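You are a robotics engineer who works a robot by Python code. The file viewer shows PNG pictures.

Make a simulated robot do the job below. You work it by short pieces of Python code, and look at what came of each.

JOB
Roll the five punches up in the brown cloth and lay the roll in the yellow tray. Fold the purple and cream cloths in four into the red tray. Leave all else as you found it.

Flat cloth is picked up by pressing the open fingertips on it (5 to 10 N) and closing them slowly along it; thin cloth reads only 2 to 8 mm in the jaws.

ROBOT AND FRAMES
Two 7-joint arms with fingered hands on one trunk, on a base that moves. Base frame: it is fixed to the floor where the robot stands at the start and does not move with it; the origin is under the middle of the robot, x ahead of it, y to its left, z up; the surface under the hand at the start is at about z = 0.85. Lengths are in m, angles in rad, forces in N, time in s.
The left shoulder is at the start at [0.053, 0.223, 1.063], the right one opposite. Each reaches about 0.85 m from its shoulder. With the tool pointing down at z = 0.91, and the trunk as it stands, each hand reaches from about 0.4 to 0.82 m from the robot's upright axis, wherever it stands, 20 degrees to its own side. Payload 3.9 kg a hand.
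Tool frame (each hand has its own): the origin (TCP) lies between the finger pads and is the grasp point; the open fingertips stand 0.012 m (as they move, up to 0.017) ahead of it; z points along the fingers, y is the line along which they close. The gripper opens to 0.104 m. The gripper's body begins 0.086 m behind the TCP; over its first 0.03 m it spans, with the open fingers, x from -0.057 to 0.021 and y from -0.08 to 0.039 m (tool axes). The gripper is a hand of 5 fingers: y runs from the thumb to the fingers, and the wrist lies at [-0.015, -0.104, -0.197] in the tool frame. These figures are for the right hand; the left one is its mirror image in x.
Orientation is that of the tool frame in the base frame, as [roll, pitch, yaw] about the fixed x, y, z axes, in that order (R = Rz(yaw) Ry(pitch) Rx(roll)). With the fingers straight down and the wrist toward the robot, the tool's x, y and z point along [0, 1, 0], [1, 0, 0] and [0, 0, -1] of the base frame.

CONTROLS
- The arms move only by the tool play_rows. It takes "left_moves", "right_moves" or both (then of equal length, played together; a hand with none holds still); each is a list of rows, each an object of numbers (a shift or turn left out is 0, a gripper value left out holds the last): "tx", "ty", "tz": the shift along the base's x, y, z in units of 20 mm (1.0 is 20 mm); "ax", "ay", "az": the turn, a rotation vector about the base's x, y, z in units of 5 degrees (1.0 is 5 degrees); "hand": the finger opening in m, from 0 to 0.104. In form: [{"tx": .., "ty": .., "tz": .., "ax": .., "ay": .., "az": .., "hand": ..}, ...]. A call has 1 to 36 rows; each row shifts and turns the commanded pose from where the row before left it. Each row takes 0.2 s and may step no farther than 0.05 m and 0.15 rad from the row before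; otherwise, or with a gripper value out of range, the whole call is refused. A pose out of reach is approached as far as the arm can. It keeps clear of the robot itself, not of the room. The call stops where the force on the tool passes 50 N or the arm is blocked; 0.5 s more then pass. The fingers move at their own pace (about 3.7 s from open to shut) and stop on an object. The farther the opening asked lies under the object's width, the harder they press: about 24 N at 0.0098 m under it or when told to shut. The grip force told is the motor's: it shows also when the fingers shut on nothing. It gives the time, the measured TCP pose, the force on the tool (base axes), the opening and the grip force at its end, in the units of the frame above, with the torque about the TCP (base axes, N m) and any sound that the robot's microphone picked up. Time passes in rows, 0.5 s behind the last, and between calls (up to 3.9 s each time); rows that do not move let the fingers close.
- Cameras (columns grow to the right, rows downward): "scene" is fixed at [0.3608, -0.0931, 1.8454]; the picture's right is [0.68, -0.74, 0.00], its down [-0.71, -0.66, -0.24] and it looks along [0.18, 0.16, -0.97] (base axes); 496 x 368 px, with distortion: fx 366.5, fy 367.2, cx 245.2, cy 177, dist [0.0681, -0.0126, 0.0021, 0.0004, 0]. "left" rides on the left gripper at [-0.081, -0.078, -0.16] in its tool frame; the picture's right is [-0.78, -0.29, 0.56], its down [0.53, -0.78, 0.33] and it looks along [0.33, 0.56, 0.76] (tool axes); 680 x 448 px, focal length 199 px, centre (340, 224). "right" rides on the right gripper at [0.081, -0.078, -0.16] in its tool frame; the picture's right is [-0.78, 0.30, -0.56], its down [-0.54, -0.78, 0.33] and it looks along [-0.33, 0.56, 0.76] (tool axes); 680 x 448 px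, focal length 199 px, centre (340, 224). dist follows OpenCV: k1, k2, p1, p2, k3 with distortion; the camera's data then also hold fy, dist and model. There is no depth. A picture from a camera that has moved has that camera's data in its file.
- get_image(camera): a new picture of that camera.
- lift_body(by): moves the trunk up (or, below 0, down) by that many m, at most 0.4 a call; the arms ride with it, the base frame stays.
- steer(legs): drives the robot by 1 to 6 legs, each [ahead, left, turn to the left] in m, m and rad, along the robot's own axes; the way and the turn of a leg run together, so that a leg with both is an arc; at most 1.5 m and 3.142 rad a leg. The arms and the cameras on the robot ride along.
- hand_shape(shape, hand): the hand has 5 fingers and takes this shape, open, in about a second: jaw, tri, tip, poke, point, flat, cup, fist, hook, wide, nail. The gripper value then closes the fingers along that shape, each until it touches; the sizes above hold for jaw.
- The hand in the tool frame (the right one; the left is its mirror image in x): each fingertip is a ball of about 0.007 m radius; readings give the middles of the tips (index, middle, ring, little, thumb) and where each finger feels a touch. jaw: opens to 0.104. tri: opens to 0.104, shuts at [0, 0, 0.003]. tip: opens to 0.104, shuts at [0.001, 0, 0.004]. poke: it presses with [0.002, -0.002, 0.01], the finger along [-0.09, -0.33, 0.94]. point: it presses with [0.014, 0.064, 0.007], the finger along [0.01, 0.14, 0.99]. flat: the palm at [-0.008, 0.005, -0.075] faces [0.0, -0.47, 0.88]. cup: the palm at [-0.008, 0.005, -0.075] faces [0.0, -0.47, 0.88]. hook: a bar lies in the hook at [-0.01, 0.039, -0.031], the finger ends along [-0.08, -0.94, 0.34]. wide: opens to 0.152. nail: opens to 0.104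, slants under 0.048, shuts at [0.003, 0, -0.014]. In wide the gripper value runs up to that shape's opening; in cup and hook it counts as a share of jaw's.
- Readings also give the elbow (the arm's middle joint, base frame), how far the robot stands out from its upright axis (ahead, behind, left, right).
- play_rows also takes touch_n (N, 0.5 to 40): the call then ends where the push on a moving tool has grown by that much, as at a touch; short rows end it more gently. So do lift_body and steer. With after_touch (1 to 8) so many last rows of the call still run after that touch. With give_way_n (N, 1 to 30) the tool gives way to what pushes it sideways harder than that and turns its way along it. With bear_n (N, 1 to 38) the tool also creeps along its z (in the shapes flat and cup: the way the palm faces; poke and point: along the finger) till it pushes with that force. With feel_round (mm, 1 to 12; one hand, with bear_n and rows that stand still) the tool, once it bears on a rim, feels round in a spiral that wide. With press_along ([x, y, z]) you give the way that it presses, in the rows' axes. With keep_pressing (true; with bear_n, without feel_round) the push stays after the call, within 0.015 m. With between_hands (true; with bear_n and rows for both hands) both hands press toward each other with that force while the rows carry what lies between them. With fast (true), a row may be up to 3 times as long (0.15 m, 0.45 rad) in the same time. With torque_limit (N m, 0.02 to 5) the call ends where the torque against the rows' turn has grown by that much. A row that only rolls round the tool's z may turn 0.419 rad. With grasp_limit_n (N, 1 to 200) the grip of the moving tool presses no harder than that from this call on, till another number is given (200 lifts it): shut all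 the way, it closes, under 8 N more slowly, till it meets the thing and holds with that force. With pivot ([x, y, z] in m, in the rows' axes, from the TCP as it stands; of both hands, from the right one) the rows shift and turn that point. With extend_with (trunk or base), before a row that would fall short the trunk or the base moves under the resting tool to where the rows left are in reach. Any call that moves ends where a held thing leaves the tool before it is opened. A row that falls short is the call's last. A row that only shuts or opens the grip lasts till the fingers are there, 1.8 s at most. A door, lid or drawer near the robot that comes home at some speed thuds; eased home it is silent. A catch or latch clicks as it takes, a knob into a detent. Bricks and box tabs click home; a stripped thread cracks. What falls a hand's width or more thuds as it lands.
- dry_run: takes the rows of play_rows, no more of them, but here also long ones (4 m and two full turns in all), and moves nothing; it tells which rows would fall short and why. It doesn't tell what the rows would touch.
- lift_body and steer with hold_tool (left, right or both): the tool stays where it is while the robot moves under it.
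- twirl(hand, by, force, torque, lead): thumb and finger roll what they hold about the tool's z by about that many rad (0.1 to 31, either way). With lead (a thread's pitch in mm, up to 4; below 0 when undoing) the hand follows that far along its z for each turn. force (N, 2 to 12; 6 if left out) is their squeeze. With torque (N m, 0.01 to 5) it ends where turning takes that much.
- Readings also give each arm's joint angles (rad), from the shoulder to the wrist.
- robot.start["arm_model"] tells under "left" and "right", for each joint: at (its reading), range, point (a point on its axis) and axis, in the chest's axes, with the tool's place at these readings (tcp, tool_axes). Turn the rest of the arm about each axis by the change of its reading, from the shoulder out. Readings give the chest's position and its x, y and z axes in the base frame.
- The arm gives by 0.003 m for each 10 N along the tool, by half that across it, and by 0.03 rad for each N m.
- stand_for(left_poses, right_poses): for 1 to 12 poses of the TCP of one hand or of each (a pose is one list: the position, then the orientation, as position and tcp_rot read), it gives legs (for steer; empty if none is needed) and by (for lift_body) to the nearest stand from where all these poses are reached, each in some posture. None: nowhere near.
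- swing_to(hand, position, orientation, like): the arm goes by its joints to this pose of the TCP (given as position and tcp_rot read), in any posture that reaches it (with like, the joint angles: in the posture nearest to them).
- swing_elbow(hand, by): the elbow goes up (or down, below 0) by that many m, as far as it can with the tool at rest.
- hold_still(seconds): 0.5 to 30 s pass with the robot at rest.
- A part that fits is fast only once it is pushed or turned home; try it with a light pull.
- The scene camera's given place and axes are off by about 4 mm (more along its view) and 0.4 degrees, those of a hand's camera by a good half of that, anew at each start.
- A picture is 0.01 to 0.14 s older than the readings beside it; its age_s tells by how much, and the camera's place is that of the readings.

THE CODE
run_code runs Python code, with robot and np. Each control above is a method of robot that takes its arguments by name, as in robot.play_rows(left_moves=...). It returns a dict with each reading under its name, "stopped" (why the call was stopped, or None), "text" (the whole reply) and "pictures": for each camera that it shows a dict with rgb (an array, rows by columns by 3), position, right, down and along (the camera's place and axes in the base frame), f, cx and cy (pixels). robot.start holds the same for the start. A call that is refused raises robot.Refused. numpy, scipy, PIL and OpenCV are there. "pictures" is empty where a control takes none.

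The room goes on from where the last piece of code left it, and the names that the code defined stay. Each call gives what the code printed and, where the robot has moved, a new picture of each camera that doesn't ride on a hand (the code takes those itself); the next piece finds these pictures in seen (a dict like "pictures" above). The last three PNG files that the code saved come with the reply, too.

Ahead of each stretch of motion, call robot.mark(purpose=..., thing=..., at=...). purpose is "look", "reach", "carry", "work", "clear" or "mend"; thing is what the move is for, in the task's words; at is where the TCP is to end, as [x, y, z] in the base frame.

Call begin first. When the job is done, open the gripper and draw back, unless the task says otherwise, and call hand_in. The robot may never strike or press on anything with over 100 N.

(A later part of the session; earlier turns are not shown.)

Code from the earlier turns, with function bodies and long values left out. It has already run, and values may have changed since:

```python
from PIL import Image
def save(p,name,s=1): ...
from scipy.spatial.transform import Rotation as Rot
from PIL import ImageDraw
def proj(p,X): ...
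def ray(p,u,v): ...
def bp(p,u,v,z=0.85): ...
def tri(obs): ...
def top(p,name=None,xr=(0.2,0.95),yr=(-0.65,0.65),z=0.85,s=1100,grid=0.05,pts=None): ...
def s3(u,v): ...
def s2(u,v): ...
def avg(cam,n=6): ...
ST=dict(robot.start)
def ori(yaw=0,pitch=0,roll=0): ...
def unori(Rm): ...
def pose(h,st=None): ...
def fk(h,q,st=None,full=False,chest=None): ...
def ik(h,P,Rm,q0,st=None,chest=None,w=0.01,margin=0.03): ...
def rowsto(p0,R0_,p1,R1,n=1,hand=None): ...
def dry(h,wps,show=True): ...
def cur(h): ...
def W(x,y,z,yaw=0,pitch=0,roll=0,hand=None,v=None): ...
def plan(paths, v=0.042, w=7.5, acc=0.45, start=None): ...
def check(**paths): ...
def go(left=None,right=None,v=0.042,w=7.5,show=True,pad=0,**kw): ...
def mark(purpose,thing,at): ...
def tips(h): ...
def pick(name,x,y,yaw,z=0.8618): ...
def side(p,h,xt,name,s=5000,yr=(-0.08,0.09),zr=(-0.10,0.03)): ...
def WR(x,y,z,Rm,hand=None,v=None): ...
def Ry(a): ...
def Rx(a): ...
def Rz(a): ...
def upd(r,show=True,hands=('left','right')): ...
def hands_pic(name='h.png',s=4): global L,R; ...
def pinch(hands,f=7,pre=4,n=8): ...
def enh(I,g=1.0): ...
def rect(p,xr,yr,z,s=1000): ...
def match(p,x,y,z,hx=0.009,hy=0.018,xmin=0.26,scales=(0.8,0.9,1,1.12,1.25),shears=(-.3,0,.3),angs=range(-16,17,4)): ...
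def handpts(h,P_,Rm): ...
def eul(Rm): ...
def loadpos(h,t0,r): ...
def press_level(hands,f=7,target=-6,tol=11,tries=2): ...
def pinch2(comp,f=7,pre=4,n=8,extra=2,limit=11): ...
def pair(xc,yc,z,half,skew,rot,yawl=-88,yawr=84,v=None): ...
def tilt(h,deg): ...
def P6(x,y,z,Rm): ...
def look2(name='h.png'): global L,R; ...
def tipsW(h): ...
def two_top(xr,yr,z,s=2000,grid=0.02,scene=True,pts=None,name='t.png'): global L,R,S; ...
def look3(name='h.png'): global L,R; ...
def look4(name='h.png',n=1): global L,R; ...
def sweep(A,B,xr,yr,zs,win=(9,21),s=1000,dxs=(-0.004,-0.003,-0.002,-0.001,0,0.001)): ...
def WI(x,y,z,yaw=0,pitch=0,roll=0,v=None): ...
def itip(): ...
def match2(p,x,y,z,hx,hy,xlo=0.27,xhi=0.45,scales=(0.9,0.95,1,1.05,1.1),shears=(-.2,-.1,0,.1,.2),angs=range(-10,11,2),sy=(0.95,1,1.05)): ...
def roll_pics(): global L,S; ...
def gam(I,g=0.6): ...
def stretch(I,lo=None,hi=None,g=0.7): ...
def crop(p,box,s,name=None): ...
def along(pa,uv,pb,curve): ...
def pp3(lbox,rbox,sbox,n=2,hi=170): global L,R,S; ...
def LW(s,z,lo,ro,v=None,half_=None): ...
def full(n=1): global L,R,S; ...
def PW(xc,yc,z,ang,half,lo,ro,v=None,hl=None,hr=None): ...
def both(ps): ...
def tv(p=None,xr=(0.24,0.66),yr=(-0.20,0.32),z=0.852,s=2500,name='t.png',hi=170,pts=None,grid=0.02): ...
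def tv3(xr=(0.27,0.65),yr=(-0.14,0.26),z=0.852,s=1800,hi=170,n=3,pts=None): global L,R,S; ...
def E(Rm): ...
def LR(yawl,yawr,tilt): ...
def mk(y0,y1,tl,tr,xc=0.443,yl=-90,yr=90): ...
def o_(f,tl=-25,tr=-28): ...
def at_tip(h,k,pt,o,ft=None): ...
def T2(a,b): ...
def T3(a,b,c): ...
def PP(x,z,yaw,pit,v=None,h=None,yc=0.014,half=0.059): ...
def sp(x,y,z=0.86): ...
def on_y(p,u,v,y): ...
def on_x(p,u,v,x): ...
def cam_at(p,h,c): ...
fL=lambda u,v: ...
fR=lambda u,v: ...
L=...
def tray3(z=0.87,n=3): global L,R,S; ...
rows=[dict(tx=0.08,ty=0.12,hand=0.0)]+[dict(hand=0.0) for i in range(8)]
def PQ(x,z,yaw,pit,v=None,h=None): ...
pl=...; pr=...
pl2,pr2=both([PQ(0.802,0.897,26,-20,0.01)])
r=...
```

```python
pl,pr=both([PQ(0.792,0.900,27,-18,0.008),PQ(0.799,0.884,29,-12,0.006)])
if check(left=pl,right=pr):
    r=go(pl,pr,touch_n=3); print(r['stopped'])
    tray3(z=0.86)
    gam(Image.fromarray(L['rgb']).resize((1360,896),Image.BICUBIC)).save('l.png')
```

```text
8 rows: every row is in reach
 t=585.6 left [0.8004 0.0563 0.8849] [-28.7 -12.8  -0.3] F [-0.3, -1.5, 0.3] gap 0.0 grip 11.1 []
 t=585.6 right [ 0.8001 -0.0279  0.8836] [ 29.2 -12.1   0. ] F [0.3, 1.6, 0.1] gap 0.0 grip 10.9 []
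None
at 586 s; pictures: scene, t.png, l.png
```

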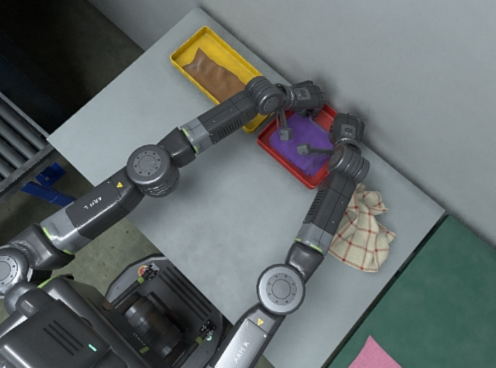

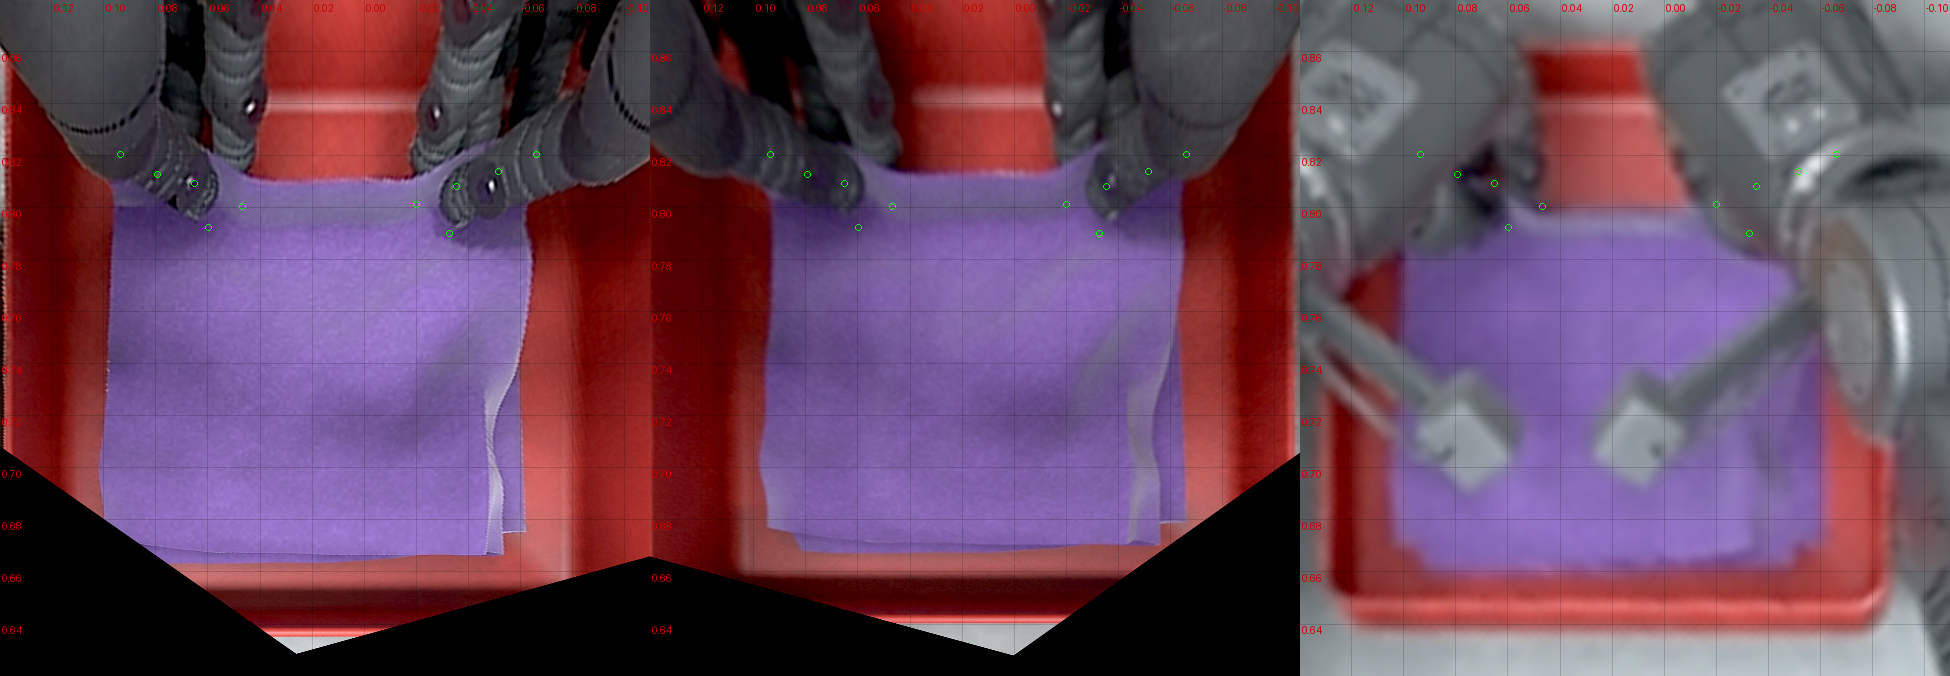

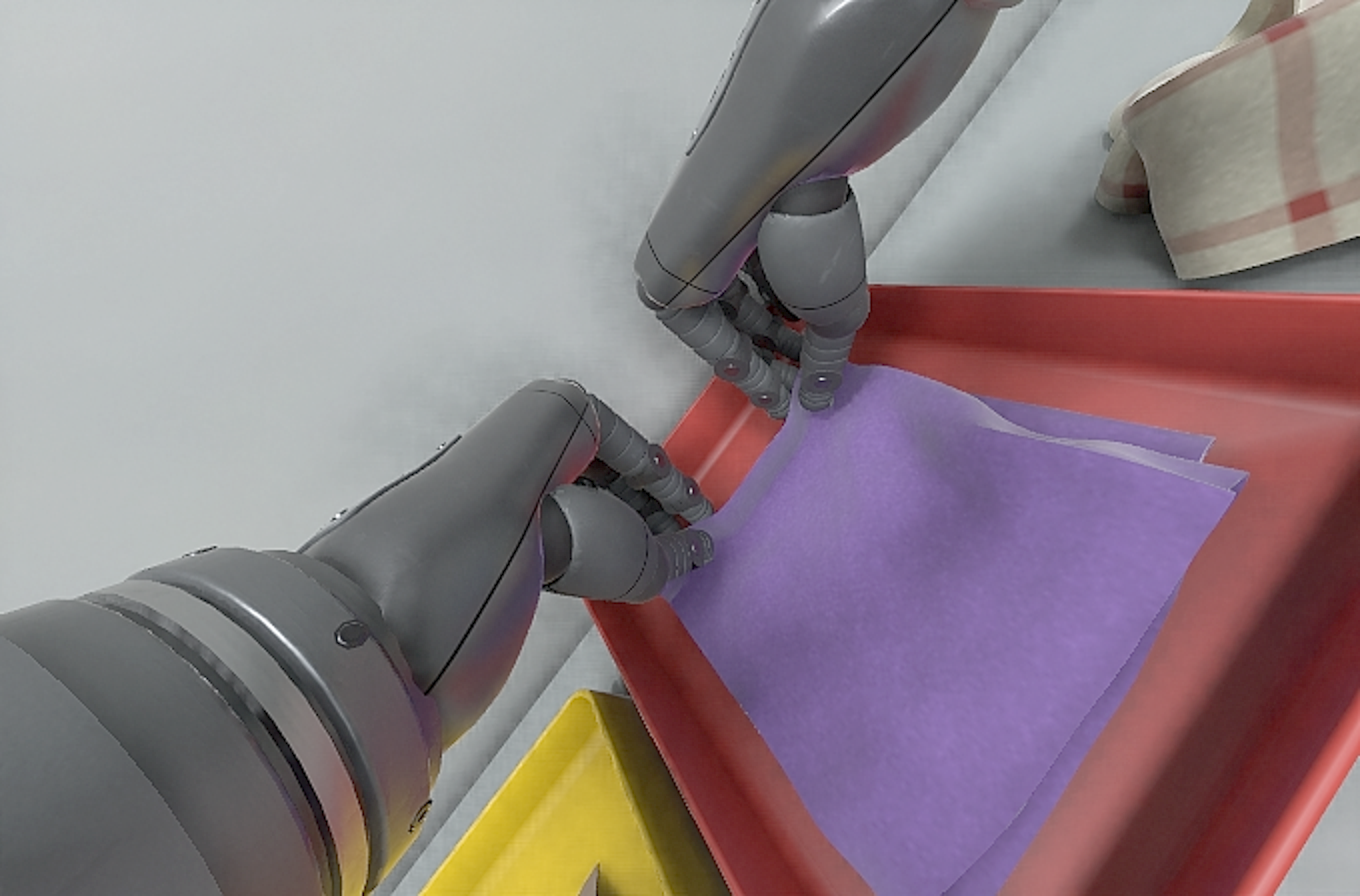

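```python
mark('clear','purple cloth',[0.785,0.065,0.94])
r=robot.play_rows(left_moves=[dict(hand=0.02,ty=-0.06)]+[{}]*4,right_moves=[dict(hand=0.02,ty=0.06)]+[{}]*4,touch_n=None) if False else robot.play_rows(left_moves=[dict(hand=0.02,ty=-0.06)]+[{}]*4,right_moves=[dict(hand=0.02,ty=0.06)]+[{}]*4)
upd(r)
pl,pr=both([PP(0.799,0.915,29,-14,0.01,half=0.043),PP(0.78,0.95,25,-16,0.02,half=0.058)])
r=go(pl,pr)
tray3(z=0.86)
gam(Image.fromarray(L['rgb']).resize((1360,896),Image.BICUBIC)).save('l.png')
```

```text
t=588.1 left [0.8007 0.0556 0.8846] [-28.8 -12.8  -0.2] F [-0.3, 0.0, 0.2] gap 0.0202 grip 0.0 []
 t=588.1 right [ 0.801  -0.0272  0.8837] [ 29.2 -12.1  -0.1] F [0.4, 0.1, -0.4] gap 0.0202 grip 0.0 []
 t=590.6 left [0.7771 0.0731 0.95  ] [-25.2 -15.7   0.1] F [0.0, 0.3, 0.1] gap 0.0202 grip 0.1 []
 t=590.6 right [ 0.7782 -0.0445  0.9501] [ 24.9 -16.1  -0.1] F [0.4, 0.4, -0.3] gap 0.0202 grip 0.0 []
at 591 s; pictures: scene, t.png, l.png
```

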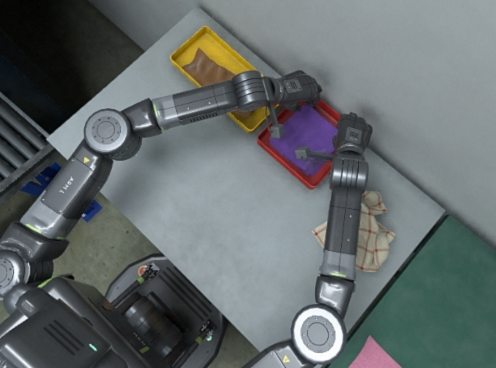

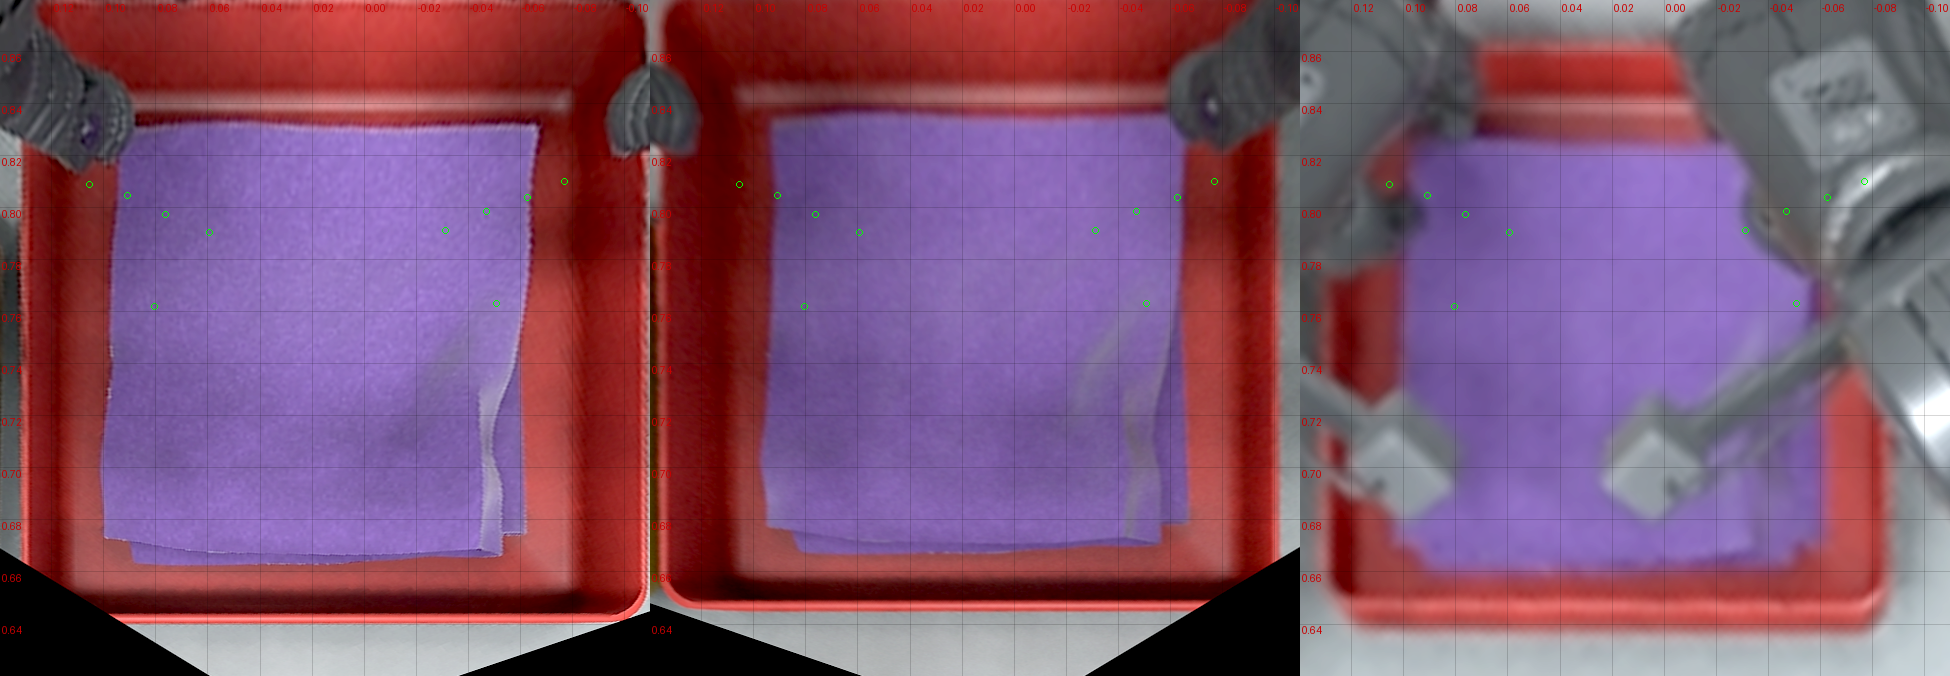

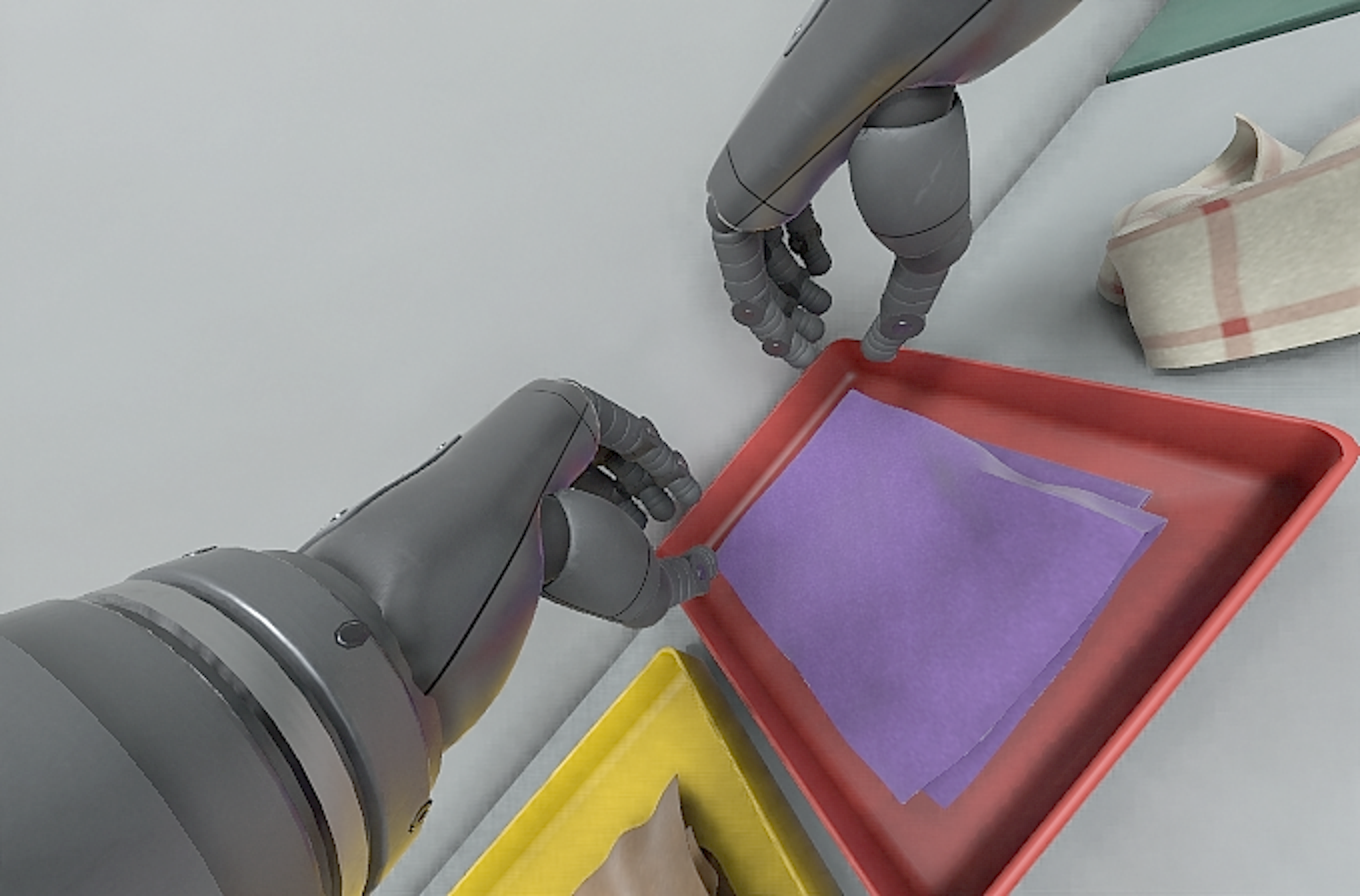

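```python
pl=[W(0.72,0.04,0.97,-24,-12,0,hand=0.034),W(0.64,-0.06,0.97,-20,-5,0),W(0.585,-0.165,0.935,-16,-0.6,0)]
pr=[W(0.74,-0.14,0.975,30,-12,0,hand=0.034),W(0.70,-0.27,0.975,50,-5,0),W(0.68,-0.345,0.945,70,-0.6,0)]
if check(left=pl,right=pr):
    mark('reach','cream cloth',[0.585,-0.165,0.935])
    r=go(pl,pr)
    full(4)
```

```text
11 rows: right hand would fall short: row 9, 10, 11 (row 9: the arm is stretched; short by 0.014 m and 0.052 rad; no clear posture reaches the last pose from here; it does with the base 0.1 m ahead and 0.0 to the left; it does with the tool turned by [-0.175, -0.489, 0.0] rad about the base axes; with extend_with the robot looks for a place from which the rows are in reach)
at 591 s; pictures: scene
```

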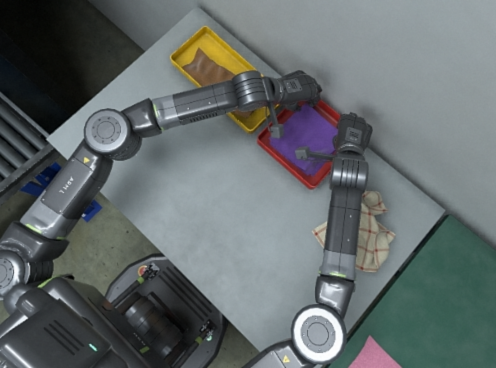

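```python
pr=[W(0.74,-0.14,0.975,28,-12,0,hand=0.034),W(0.70,-0.27,0.975,36,-9,0),W(0.675,-0.355,0.94,42,-6,0)]
if check(left=pl,right=pr):
    mark('reach','cream cloth',[0.585,-0.165,0.935])
    r=go(pl,pr)
    full(4)
```

```text
11 rows: every row is in reach
 t=594.1 left [ 0.5848 -0.1653  0.935 ] [-16.   -0.8  -0.2] F [-0.2, 0.1, 0.3] gap 0.0336 grip 0.0 []
 t=594.1 right [ 0.6753 -0.3549  0.9402] [41.7 -6.1  0.3] F [0.5, 0.1, 0.3] gap 0.0338 grip 0.1 []
at 594 s; pictures: scene, r.png, l.png, s.png
```

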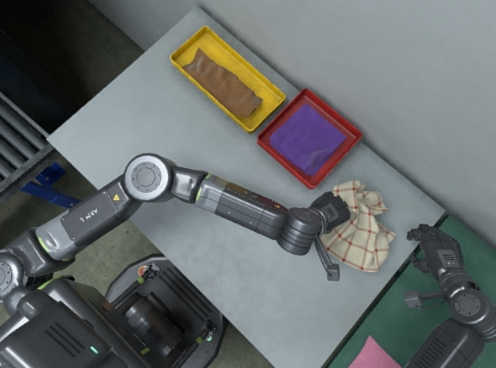

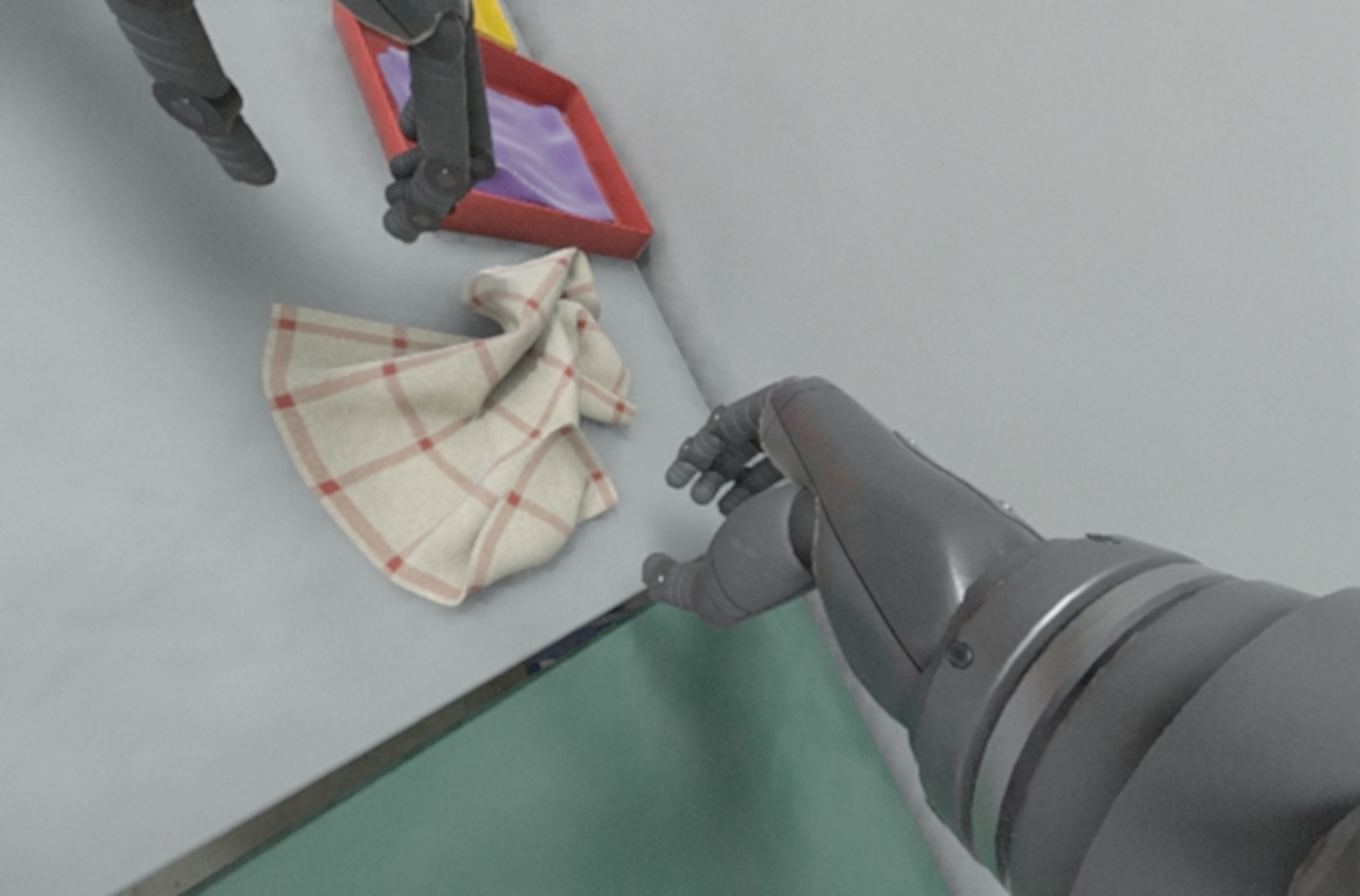

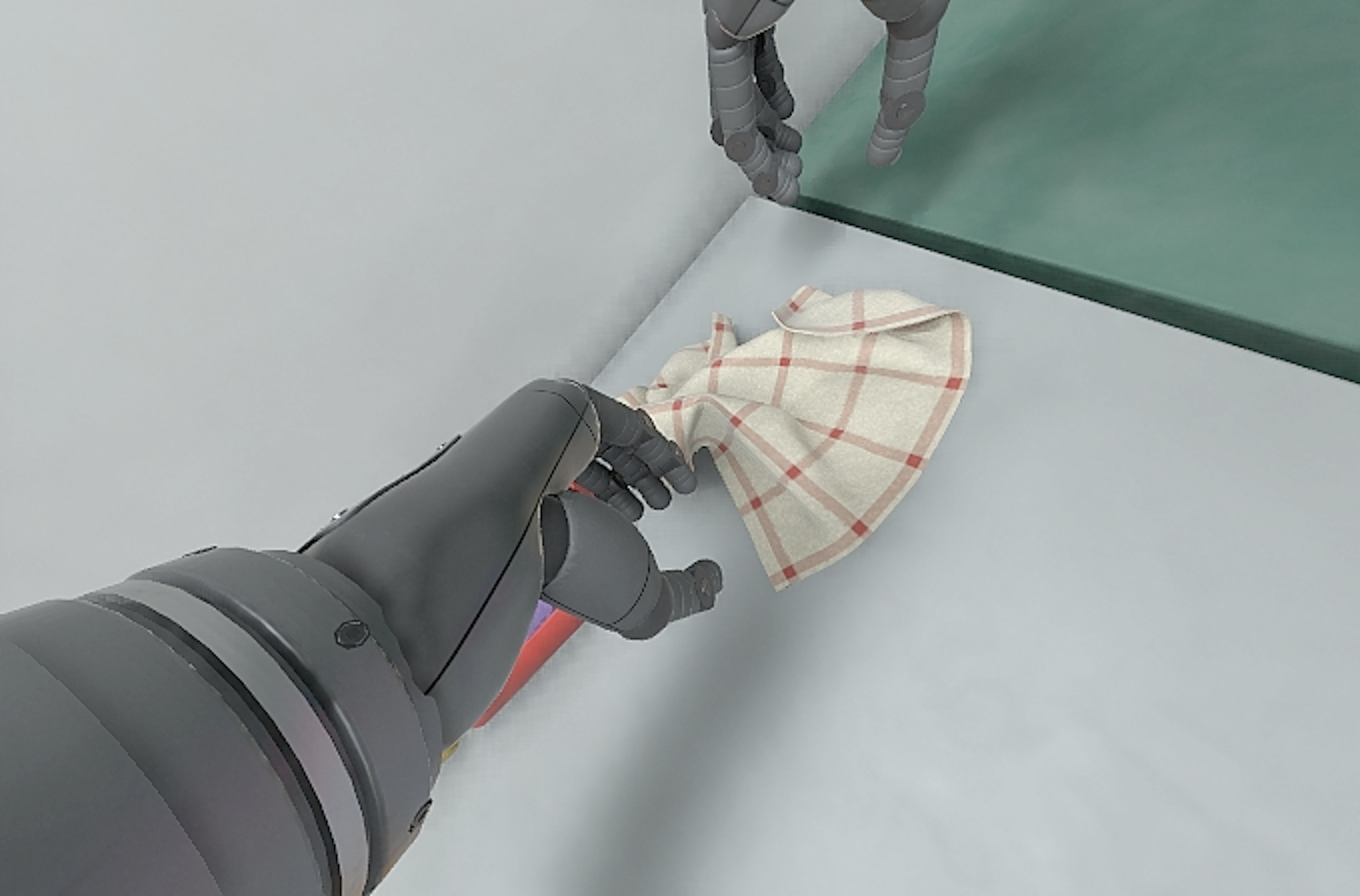

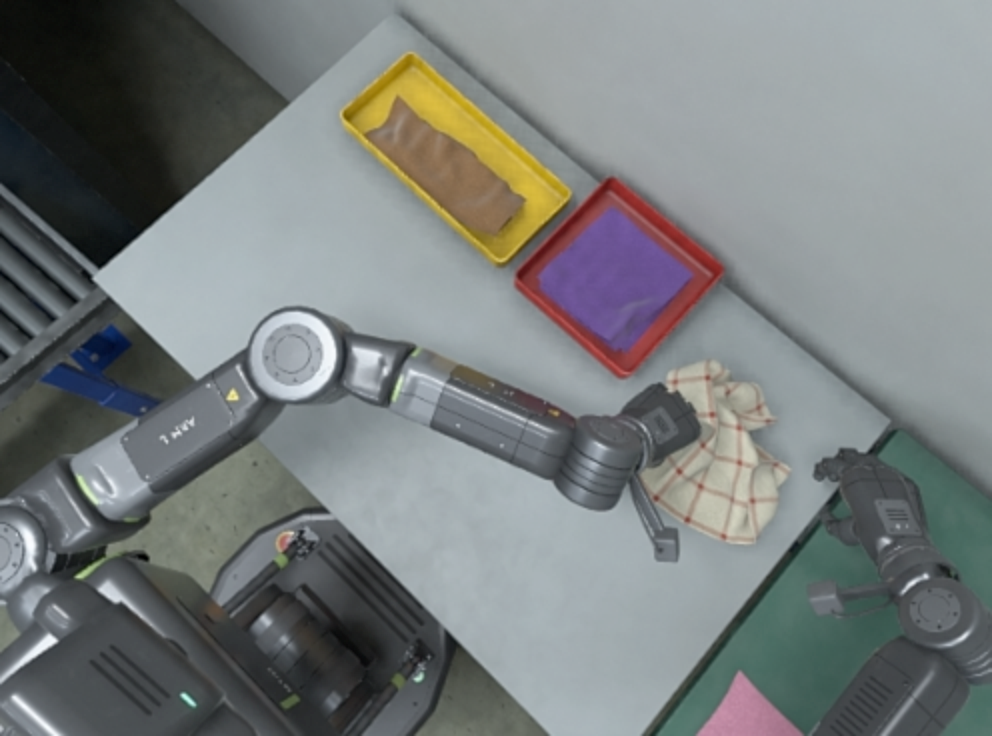

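```python
L,R,S=avg('left',10),avg('right',12),avg('scene',12)
stretch(Image.fromarray(L['rgb']).crop((340,130,500,230)).resize((1600,1000),Image.BICUBIC),60,215).save('a.png')
stretch(Image.fromarray(R['rgb']).crop((200,160,330,315)).resize((1170,1395),Image.BICUBIC),50,200).save('b.png')
ims=[tv(p,(0.53,0.79),(-0.38,-0.12),z=0.853,s=2600,name=None,hi=225) for p in (L,R,S)]
w,h_=ims[0].size; I=Image.new('RGB',(3*w,h_))
for i,im in enumerate(ims): I.paste(im,(i*w,0))
I.save('t.png')
```

```text
at 594 s; pictures: a.png, b.png
```

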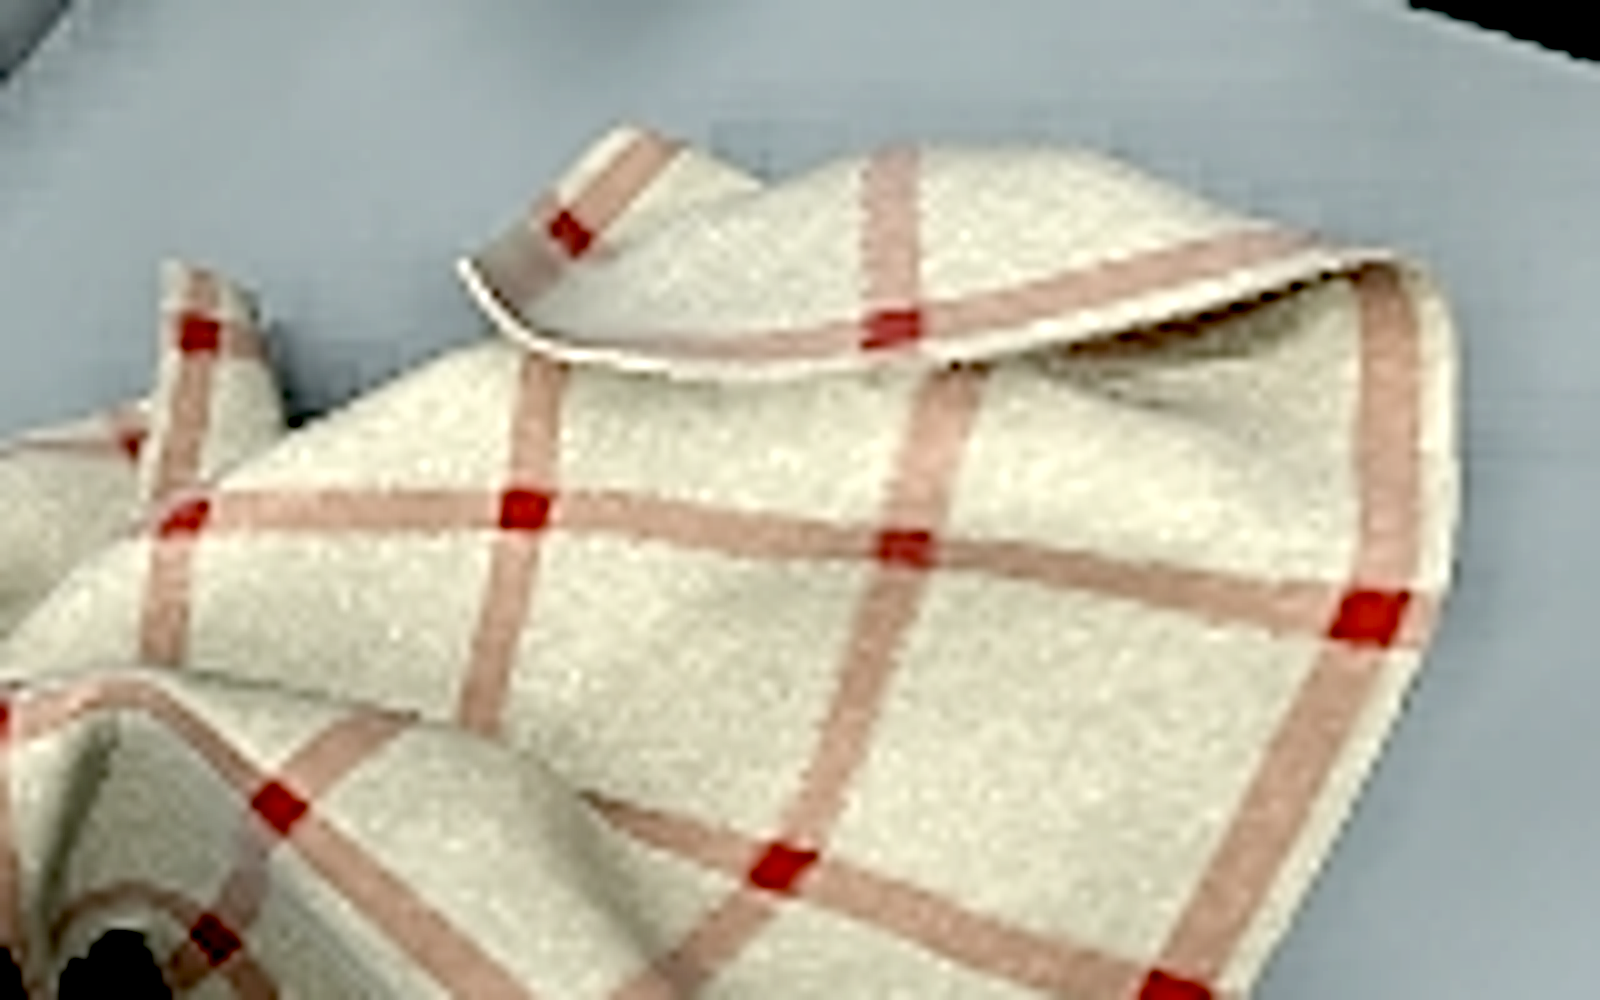

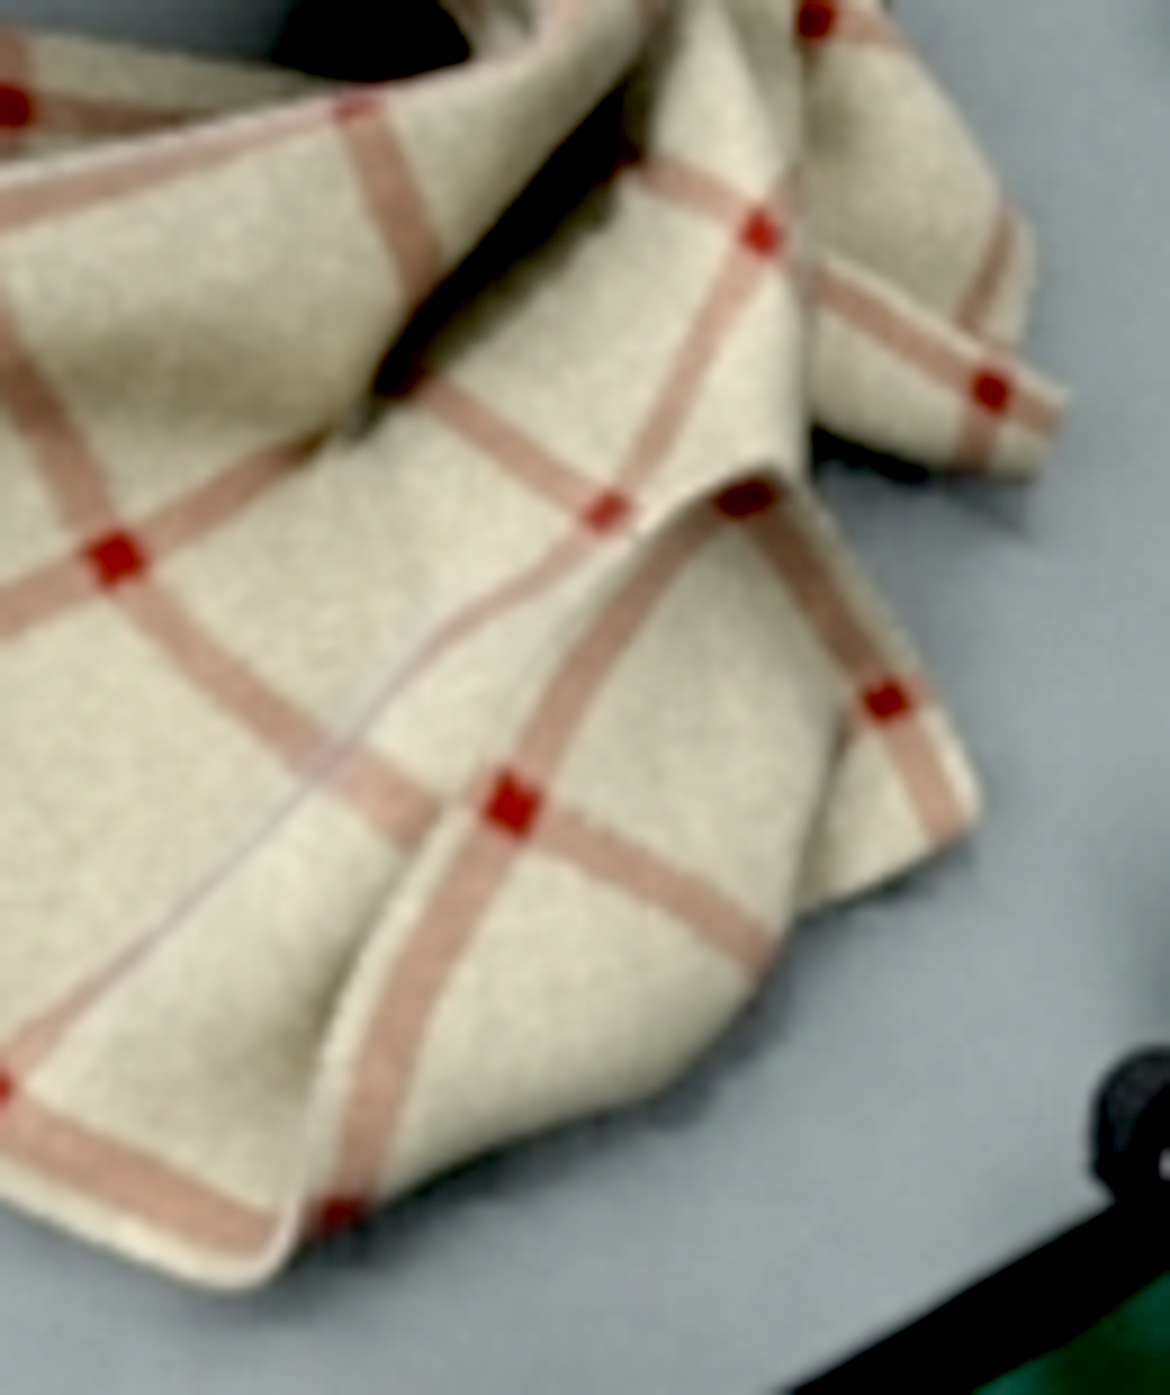

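```python
fL=lambda u,v:(340+u/10-0.45,130+v/10-0.45); fR=lambda u,v:(200+u/9-0.45,160+v/9-0.45)
P={}
for nm,a,b in [('tipB',(462,262),(778,463)),('c6r0',(512,292),(745,498)),('c5r0',(893,328),(512,805)),('c6r1',(570,233),(885,700)),('foldr1',(630,128),(980,810)),('c3r2',(524,508),(605,510)),('c3r1',(905,548),(325,760)),('c3r3',(185,518),(762,235)),('c3r0',(1370,617),(-10,1085)),('c2r1',(782,867),(116,557)),('c5fold',(890,148),(770,960))]:
    X,e=tri([(L,*fL(*a)),(R,*fR(*b))]); P[nm]=X; print(nm,X.round(4),np.round(e,1).tolist())
display=None
Image.open('t.png').save('t2.png')
```

```text
tipB [ 0.669  -0.2805  0.9023] [[-0.5, -0.3], [-0.5, 0.4]]
c6r0 [ 0.6656 -0.2822  0.8962] [[-1.0, -0.4], [-0.9, 0.8]]
c5r0 [ 0.6324 -0.3076  0.8767] [[-0.8, -0.2], [-0.7, 0.6]]
c6r1 [ 0.6945 -0.3044  0.8626] [[-0.5, -0.2], [-0.4, 0.4]]
foldr1 [ 0.7053 -0.3242  0.857 ] [[-0.7, -0.3], [-0.6, 0.6]]
c3r2 [ 0.6632 -0.2677  0.8657] [[-0.5, -0.2], [-0.4, 0.4]]
c3r1 [ 0.6198 -0.2913  0.8593] [[-0.7, -0.2], [-0.7, 0.6]]
c3r3 [ 0.6942 -0.2358  0.8827] [[-0.4, -0.2], [-0.3, 0.3]]
c3r0 [ 0.5789 -0.315   0.8462] [[-2.1, -0.5], [-2.1, 1.7]]
c2r1 [ 0.6092 -0.2532  0.8431] [[-0.9, -0.3], [-1.0, 0.7]]
c5fold [ 0.6625 -0.3345  0.8619] [[-0.6, -0.2], [-0.5, 0.5]]
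at 594 s; pictures: none, as the robot has not moved
```

```python
nz=lambda v:np.array(v,float)/np.linalg.norm(v)
yB=nz([-0.12,0.93,-0.33]); e1=nz([-0.76,-0.48,-0.42]); xB=nz(e1-yB*(e1@yB)); zB=np.cross(xB,yB); RB=np.c_[xB,yB,zB]
print(RB.T.round(2),np.round(E(RB),1))
tipB=np.array([0.667,-0.281,0.906]); G=tipB+0.012*xB+0.014*zB; TB=G-RB@np.array([0.002,-0.003,0.003]); print(G,TB)
print('A from L',bp(L,777/2,591/2,0.851),'c0r0',bp(L,789/2,573/2,0.851),'c0r1',bp(L,756/2,502/2,0.853),'c1r0',bp(L,861/2,528/2,0.851))
print('A from R',bp(R,273/2,304/2,0.851),'c0r0',bp(R,287/2,324/2,0.851),'c0r1',bp(R,401/2,343/2,0.853),'c1r0',bp(R,282/2,401/2,0.851))
pre=TB-0.045*zB
pr=[WR(0.65,-0.31,0.965,Rot.from_rotvec(0.6*Rot.from_matrix(RB@pose('right')[1].T).as_rotvec()).as_matrix()@pose('right')[1],hand=0.03),WR(*pre,RB)]
pl=[W(0.587,-0.175,0.915,-14,-0.6,0,hand=0.032),W(0.588,-0.180,0.895,-14,-0.6,0)]
check(left=pl+[W(0.588,-0.181,0.865,-14,-0.6,0)],right=pr+[WR(*TB,RB)])
```

```text
[[-0.81 -0.29 -0.51]
 [-0.12  0.94 -0.33]
 [ 0.57 -0.21 -0.79]] [ 97.4  19.4 -32.6]
[ 0.6652397  -0.28733937  0.88877462] [ 0.66479057 -0.28333735  0.89117923]
A from L [ 0.55821511 -0.15817538  0.851     ] c0r0 [ 0.5610229  -0.17090719  0.851     ] c0r1 [ 0.60819845 -0.18510863  0.853     ] c1r0 [ 0.55185896 -0.21946994  0.851     ]
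A from R [ 0.56349007 -0.16383354  0.851     ] c0r0 [ 0.56654651 -0.17641036  0.851     ] c0r1 [ 0.61371158 -0.19044337  0.853     ] c1r0 [ 0.55646843 -0.22187693  0.851     ]
13 rows: every row is in reach
at 594 s; pictures: scene
```

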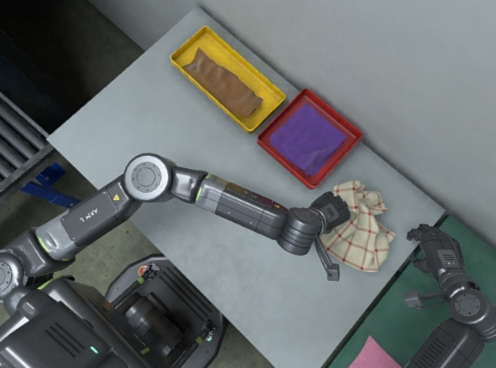

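```python
mark('reach','cream cloth',TB)
r=go(pl,pr)
L,R,S=avg('left',4),avg('right',4),avg('scene',4)
def drawpts(p,pts,box,s,name,lo=40,hi=215):
    I=stretch(Image.fromarray(p['rgb']).crop(box).resize((int((box[2]-box[0])*s),int((box[3]-box[1])*s)),Image.BICUBIC),lo,hi); d=ImageDraw.Draw(I)
    for X,c in pts:
        u,v=proj(p,np.array(X))[:2]; u=(u+0.5-box[0])*s; v=(v+0.5-box[1])*s; d.ellipse([u-5,v-5,u+5,v+5],outline=c,width=2)
    I.save(name)
ft=np.array(ST['right_fingertips']); tgt=[(TB+RB@t,(0,0,255)) for t in ft]+[(G,(0,200,0)),(tipB,(255,0,255))]
drawpts(L,tgt,(300,60,560,320),4.5,'a.png'); drawpts(R,tgt,(200,140,460,400),4.5,'b.png')
tv(L,(0.53,0.67),(-0.25,-0.12),z=0.852,s=5000,hi=225,pts=tipsW('left'))
```

```text
t=597.0 left [ 0.5874 -0.1801  0.8952] [-14.1  -0.5  -0.1] F [-0.3, 0.1, 0.2] gap 0.0328 grip 0.0 []
 t=597.0 right [ 0.6383 -0.2738  0.9273] [ 97.5  19.6 -32.8] F [0.4, 0.4, 0.0] gap 0.0286 grip 0.1 []
at 597 s; pictures: scene, a.png, b.png, t.png
```

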